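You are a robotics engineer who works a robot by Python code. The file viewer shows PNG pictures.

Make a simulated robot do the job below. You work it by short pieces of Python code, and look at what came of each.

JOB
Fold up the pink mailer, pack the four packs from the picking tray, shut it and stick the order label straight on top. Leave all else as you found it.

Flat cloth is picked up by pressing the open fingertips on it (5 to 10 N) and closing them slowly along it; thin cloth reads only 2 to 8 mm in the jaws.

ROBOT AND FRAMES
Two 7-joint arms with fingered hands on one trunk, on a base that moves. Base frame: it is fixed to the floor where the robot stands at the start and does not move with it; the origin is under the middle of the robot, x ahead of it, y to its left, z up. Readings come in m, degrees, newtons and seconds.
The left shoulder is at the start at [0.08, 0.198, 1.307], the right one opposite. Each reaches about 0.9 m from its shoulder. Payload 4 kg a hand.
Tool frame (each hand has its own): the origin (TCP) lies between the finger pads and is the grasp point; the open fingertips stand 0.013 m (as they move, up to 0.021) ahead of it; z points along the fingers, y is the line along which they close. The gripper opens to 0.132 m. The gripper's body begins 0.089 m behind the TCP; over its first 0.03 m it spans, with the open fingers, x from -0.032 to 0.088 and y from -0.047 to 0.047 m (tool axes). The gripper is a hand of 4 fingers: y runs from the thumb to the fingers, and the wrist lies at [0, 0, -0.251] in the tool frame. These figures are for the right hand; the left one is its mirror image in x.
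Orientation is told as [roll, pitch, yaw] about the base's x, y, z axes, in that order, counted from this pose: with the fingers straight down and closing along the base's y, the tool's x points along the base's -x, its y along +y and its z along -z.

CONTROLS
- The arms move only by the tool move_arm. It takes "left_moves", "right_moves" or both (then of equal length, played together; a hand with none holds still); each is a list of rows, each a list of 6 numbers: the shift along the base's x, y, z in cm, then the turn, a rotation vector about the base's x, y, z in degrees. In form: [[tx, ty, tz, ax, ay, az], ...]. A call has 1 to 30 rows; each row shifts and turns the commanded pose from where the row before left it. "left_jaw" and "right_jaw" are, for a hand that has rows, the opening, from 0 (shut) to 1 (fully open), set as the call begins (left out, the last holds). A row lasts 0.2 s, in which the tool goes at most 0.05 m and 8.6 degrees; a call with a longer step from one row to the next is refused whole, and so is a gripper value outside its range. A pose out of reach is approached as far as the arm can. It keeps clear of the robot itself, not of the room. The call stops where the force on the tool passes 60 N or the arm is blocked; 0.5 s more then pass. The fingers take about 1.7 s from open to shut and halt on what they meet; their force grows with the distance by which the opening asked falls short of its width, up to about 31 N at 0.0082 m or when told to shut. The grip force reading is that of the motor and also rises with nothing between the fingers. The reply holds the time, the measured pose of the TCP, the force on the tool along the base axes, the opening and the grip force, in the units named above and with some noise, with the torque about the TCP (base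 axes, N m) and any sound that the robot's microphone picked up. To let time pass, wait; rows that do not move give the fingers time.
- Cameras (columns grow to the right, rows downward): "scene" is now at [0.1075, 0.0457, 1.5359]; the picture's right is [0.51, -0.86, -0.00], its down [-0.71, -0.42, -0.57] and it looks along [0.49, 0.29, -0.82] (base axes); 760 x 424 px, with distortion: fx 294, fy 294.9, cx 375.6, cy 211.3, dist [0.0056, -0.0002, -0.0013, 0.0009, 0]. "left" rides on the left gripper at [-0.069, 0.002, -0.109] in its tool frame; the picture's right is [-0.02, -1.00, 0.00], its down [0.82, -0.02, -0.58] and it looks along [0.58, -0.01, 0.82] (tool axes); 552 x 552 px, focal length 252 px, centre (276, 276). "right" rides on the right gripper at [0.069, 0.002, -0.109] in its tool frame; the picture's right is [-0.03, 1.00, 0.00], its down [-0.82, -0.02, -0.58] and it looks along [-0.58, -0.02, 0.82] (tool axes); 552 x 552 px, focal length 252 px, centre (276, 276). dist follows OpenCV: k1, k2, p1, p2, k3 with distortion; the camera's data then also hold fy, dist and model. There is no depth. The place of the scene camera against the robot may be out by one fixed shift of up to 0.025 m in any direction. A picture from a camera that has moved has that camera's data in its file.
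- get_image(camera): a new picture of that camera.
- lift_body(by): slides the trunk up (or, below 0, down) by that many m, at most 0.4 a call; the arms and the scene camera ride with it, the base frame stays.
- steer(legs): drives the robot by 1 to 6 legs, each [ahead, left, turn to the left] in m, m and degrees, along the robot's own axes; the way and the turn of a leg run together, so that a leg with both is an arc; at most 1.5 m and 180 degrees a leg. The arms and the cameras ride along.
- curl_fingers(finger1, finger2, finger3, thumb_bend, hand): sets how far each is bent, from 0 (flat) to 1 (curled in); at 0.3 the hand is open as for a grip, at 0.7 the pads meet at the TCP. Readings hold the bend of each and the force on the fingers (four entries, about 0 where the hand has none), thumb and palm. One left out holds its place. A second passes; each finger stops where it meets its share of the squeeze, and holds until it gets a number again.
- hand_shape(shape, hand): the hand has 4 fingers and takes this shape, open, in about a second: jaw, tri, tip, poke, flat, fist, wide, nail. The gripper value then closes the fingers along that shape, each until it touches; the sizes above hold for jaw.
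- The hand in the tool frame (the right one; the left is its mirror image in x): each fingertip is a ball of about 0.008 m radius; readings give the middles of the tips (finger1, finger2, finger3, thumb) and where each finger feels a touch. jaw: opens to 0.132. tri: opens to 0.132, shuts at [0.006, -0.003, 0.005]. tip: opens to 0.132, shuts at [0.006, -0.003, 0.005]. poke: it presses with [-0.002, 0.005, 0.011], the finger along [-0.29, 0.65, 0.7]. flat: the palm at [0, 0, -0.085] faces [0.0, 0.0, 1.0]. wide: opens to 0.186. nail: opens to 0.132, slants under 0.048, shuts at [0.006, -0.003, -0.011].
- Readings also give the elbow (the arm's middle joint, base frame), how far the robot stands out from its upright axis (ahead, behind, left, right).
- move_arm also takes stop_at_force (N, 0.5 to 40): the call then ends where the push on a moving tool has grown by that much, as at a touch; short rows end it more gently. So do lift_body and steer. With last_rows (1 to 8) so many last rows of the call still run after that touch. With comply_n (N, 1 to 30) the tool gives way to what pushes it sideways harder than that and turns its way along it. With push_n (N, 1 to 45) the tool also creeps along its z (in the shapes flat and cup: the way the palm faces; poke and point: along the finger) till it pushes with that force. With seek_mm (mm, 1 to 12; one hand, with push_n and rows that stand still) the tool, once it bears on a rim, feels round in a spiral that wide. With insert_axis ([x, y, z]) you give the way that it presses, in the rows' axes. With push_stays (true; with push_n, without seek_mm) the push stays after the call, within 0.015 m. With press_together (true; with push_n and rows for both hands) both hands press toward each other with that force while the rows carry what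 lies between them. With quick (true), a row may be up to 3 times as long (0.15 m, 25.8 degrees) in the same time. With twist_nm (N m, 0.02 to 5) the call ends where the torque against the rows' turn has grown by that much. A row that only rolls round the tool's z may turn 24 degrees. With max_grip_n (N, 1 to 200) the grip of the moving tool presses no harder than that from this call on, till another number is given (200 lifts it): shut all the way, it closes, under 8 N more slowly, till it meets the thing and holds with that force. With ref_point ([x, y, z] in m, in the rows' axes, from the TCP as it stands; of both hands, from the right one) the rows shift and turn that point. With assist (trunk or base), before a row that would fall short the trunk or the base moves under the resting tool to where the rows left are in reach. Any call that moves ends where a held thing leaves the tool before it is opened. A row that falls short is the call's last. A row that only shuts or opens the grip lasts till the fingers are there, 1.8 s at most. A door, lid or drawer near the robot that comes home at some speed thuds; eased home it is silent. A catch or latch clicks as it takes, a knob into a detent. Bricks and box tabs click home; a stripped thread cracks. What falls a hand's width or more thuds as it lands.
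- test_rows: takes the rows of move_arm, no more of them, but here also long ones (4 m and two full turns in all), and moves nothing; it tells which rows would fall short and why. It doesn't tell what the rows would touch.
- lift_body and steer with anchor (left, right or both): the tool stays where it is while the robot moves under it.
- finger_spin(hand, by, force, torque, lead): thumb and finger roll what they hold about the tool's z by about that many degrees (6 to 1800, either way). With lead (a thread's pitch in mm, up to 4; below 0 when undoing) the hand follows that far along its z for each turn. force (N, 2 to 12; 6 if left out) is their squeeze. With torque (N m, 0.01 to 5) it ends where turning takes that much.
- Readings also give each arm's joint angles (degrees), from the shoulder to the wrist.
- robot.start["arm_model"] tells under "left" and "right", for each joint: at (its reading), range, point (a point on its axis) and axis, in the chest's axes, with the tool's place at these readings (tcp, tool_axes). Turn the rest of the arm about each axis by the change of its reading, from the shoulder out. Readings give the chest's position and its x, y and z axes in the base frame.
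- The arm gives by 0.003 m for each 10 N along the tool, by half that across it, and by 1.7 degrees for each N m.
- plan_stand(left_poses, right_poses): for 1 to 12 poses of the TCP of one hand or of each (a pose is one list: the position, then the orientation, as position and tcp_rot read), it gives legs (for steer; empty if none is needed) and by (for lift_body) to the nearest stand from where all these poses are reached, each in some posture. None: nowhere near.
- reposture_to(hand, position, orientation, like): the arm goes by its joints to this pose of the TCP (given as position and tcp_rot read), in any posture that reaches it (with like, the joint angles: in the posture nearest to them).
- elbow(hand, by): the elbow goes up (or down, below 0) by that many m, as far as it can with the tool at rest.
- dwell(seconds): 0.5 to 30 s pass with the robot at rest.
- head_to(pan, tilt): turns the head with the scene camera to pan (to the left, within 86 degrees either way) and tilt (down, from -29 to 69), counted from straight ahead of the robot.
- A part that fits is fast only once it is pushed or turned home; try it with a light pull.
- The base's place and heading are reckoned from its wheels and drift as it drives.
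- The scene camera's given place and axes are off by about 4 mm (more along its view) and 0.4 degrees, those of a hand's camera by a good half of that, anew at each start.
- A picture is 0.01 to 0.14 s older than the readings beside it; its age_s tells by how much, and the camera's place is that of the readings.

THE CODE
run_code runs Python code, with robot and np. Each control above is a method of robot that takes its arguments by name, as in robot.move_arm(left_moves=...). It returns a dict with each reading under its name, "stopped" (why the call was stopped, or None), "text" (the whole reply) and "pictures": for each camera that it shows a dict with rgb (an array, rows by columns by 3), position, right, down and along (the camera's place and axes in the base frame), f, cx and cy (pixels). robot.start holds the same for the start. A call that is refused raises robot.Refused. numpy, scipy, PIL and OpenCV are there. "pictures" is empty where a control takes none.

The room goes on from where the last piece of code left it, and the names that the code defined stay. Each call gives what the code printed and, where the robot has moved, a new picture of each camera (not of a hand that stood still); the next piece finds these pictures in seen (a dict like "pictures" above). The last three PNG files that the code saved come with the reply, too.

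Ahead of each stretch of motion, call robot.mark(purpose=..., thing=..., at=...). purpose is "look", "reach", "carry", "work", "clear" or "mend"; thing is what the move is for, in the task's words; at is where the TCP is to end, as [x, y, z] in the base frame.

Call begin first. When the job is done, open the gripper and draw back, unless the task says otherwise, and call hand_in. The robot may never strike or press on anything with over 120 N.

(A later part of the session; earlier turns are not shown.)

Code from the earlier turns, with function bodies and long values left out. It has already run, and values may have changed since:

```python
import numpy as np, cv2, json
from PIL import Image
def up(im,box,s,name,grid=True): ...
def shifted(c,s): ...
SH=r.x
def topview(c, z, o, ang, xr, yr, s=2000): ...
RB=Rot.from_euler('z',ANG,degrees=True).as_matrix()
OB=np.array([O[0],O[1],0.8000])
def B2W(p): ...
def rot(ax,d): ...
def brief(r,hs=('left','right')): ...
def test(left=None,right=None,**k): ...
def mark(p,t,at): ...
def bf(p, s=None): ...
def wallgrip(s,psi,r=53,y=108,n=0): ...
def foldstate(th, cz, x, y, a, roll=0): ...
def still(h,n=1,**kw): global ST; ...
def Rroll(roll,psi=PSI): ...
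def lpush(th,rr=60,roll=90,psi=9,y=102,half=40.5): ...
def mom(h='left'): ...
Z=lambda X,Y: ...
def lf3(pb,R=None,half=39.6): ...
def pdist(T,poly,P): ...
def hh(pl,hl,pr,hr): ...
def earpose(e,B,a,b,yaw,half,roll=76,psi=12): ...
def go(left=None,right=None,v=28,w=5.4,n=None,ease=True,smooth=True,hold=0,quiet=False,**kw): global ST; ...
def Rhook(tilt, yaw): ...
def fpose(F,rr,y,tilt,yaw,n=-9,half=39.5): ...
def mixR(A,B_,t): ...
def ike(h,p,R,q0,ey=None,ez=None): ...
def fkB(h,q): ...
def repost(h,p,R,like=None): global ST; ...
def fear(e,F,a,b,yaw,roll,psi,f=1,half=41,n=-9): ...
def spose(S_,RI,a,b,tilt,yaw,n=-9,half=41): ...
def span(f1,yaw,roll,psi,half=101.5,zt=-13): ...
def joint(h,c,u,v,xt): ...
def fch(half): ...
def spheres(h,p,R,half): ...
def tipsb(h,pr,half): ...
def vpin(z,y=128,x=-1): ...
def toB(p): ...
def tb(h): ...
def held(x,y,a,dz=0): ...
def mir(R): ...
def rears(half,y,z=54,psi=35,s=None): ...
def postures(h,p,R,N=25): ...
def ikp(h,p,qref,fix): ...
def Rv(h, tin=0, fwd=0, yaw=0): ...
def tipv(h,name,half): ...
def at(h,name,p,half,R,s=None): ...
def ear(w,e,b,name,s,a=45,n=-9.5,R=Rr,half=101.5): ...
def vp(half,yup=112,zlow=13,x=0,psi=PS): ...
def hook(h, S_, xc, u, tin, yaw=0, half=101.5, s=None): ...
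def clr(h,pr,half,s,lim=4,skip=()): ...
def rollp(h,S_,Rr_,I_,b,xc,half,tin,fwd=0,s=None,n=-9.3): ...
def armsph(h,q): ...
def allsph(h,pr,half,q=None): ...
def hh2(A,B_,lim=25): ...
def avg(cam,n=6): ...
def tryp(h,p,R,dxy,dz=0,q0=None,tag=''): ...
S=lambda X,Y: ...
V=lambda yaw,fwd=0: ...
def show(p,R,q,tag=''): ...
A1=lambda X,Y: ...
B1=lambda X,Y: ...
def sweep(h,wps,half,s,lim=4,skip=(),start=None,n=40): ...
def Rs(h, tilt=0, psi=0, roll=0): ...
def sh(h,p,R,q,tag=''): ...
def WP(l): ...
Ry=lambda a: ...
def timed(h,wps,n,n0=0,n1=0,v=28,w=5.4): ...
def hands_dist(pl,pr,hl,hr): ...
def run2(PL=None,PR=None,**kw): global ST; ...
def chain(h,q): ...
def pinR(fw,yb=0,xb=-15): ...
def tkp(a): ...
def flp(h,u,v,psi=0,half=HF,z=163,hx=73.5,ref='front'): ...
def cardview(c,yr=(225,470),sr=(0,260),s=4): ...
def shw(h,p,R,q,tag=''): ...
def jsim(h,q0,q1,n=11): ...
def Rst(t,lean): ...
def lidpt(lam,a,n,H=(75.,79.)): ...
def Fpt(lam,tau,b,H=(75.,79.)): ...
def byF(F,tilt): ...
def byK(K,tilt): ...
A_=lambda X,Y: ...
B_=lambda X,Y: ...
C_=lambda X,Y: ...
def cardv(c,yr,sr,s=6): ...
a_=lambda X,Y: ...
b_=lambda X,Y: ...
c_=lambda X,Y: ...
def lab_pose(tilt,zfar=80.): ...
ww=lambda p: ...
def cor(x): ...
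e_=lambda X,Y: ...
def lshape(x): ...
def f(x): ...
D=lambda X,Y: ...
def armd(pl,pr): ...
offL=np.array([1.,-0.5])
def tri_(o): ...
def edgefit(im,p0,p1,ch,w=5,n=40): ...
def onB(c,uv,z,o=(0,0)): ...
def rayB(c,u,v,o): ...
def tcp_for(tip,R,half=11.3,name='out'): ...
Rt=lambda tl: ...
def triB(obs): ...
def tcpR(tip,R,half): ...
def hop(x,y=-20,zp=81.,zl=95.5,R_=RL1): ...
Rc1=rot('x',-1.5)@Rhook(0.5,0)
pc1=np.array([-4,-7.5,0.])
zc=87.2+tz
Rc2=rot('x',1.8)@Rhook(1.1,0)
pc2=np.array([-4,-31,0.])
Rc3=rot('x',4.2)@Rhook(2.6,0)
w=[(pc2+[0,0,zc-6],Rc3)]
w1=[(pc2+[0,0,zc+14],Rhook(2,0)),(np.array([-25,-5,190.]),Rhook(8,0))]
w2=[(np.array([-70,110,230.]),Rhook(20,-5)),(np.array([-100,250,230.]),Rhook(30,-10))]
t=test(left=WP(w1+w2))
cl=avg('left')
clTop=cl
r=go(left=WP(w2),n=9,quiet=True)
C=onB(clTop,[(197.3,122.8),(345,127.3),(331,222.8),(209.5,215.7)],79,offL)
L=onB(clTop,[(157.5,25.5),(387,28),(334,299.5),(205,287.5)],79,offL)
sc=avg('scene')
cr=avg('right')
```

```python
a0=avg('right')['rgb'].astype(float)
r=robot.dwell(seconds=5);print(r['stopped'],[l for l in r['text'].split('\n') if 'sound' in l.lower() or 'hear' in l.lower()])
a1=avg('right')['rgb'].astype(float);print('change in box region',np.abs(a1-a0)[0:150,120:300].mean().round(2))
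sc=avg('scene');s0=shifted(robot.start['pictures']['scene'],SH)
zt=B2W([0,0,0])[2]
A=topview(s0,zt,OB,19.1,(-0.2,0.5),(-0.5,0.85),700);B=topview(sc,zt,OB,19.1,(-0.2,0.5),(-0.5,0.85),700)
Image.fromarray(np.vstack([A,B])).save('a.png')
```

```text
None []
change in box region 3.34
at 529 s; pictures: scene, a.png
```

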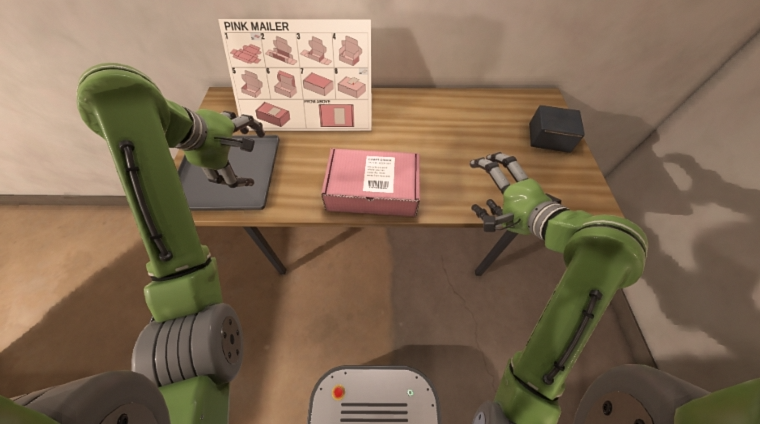

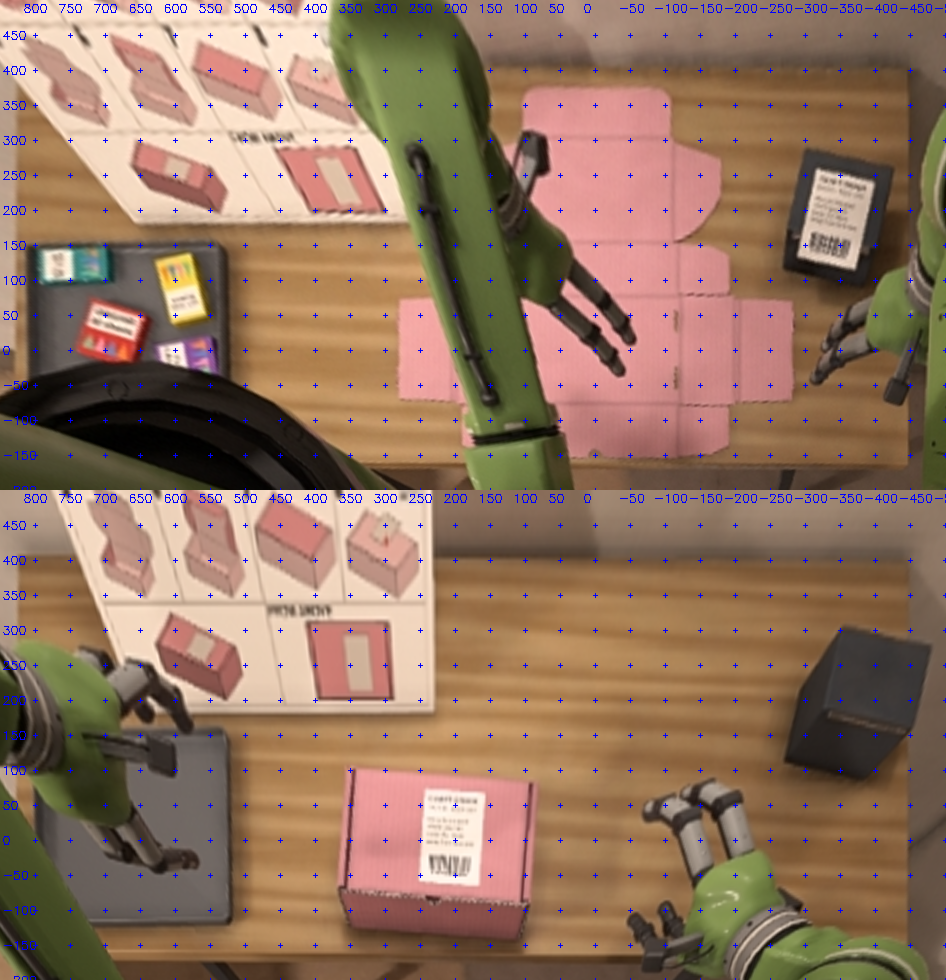

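```python
def sh(box):
    x0,y0,x1,y1=box
    A=a0[y0:y1,x0:x1].mean(2).astype(np.float32);B=a1[y0:y1,x0:x1].mean(2).astype(np.float32)
    return np.round(cv2.phaseCorrelate(A,B,cv2.createHanningWindow(A.shape[::-1],cv2.CV_32F))[0],2),round(float(B.mean()/A.mean()),3)
print('lid/label',sh((225,0,300,90)),'box corner',sh((115,40,215,100)),'dispenser',sh((215,320,300,410)),'card',sh((320,0,460,120)))
Image.fromarray(np.hstack([cv2.resize(x[0:150,110:320].astype(np.uint8),None,fx=3,fy=3,interpolation=cv2.INTER_CUBIC) for x in (a0,a1)])).save('a.png')
```

```text
lid/label (array([0.53, 0.08]), 0.99) box corner (array([-0.05, -0.01]), 0.974) dispenser (array([0.02, 0.01]), 0.973) card (array([-0.01, -0.04]), 0.99)
at 529 s; pictures: a.png
```

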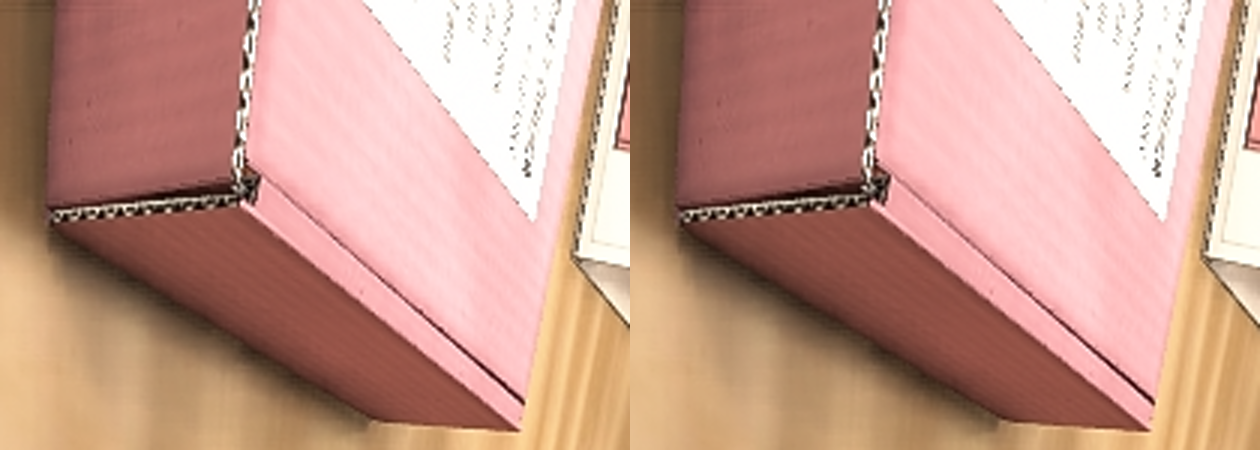

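```python
ims=[a0,a1]
for k in range(3):
    r=robot.dwell(seconds=10);ims.append(avg('right')['rgb'].astype(float))
    a0,a1=ims[-2],ims[-1]
    print(r['time_s'],'lid/label',sh((225,0,300,90)),'lid front',sh((185,0,240,70)),'box corner',sh((115,40,175,100)))
Image.fromarray(np.hstack([cv2.resize(x[0:150,150:320].astype(np.uint8),None,fx=4,fy=4,interpolation=cv2.INTER_CUBIC) for x in (ims[0],ims[-1])])).save('a.png')
sc=avg('scene');up(sc['rgb'],(305,130,435,230),8,'b.png')
```

```text
538.6 lid/label (array([ 0.48, -0.06]), 1.001) lid front (array([0.  , 0.02]), 1.001) box corner (array([-0.05, -0.08]), 1.001)
548.6 lid/label (array([0.52, 0.03]), 1.009) lid front (array([ 0.04, -0.05]), 1.015) box corner (array([0.01, 0.09]), 1.026)
558.6 lid/label (array([ 0.45, -0.06]), 1.006) lid front (array([0.01, 0.05]), 1.01) box corner (array([ 0.01, -0.11]), 1.016)
at 559 s; pictures: scene, a.png, b.png
```

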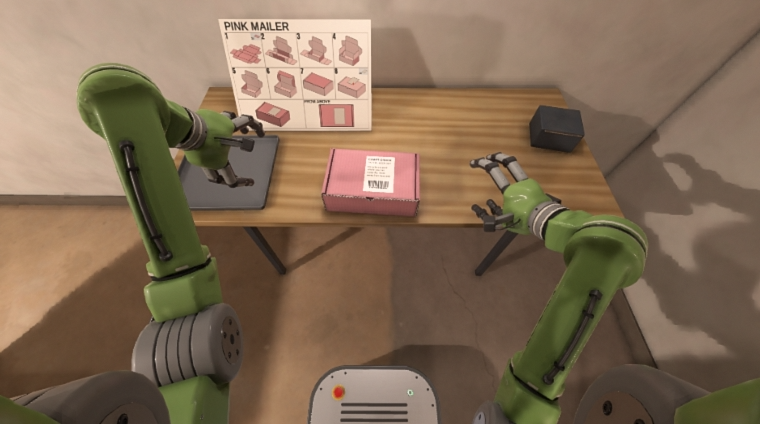

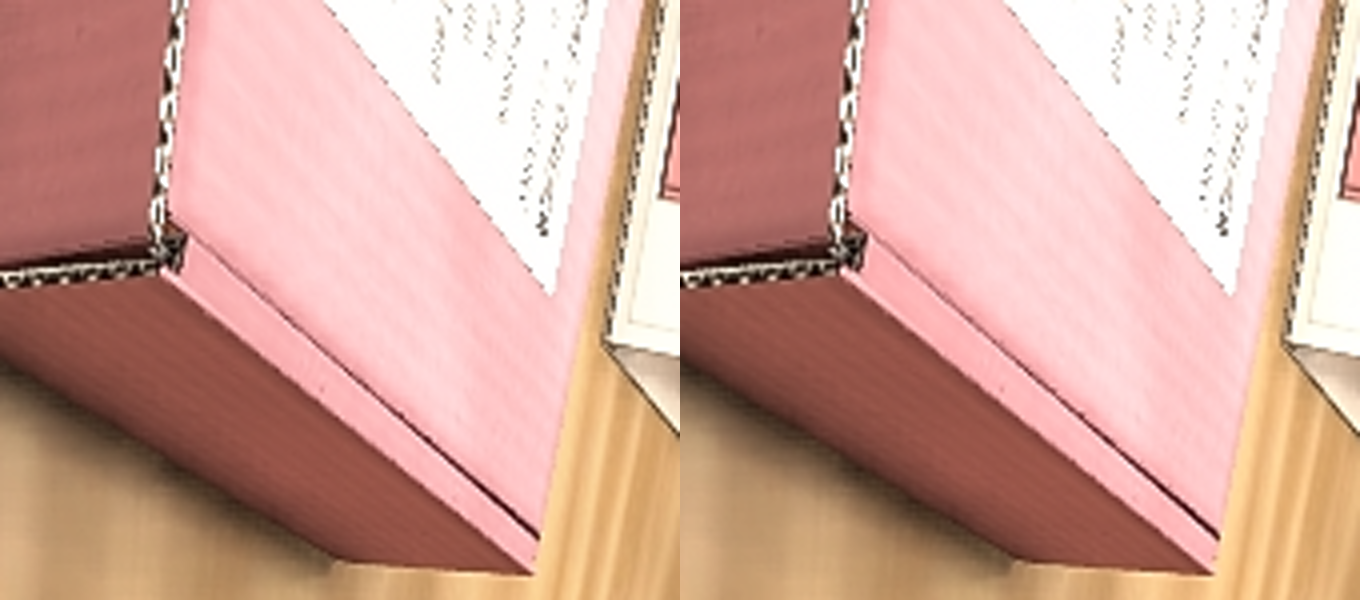

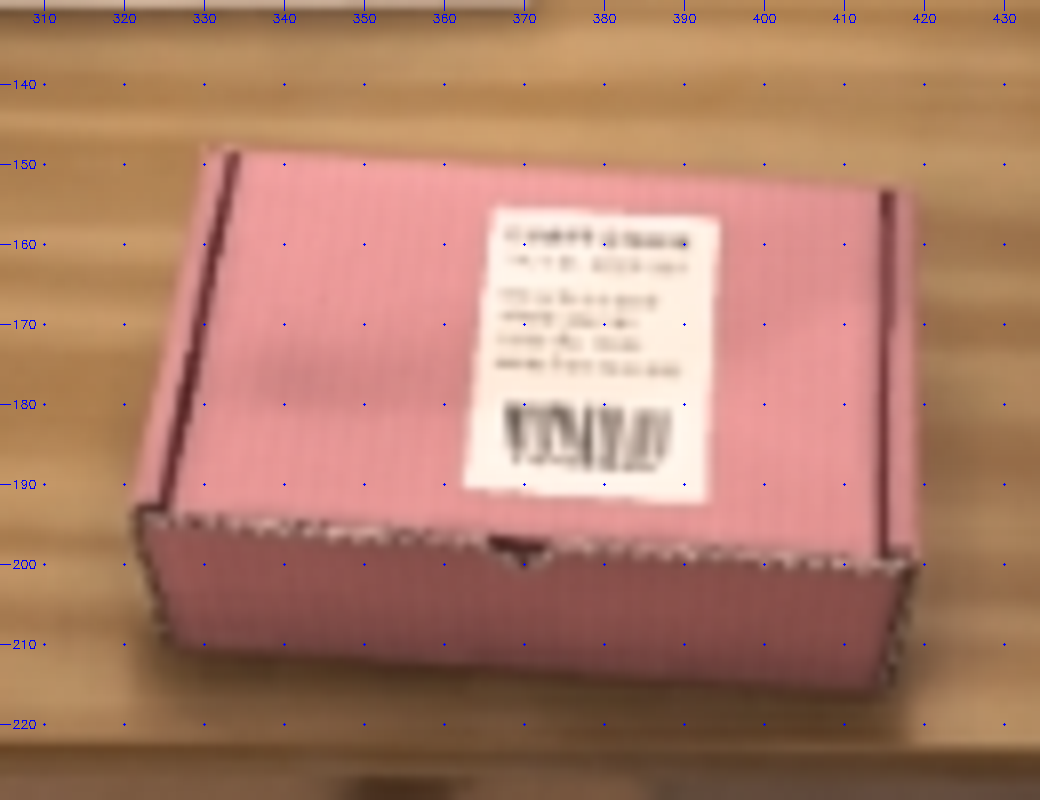

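Request:
hand_in()

```text
Handed in.
```

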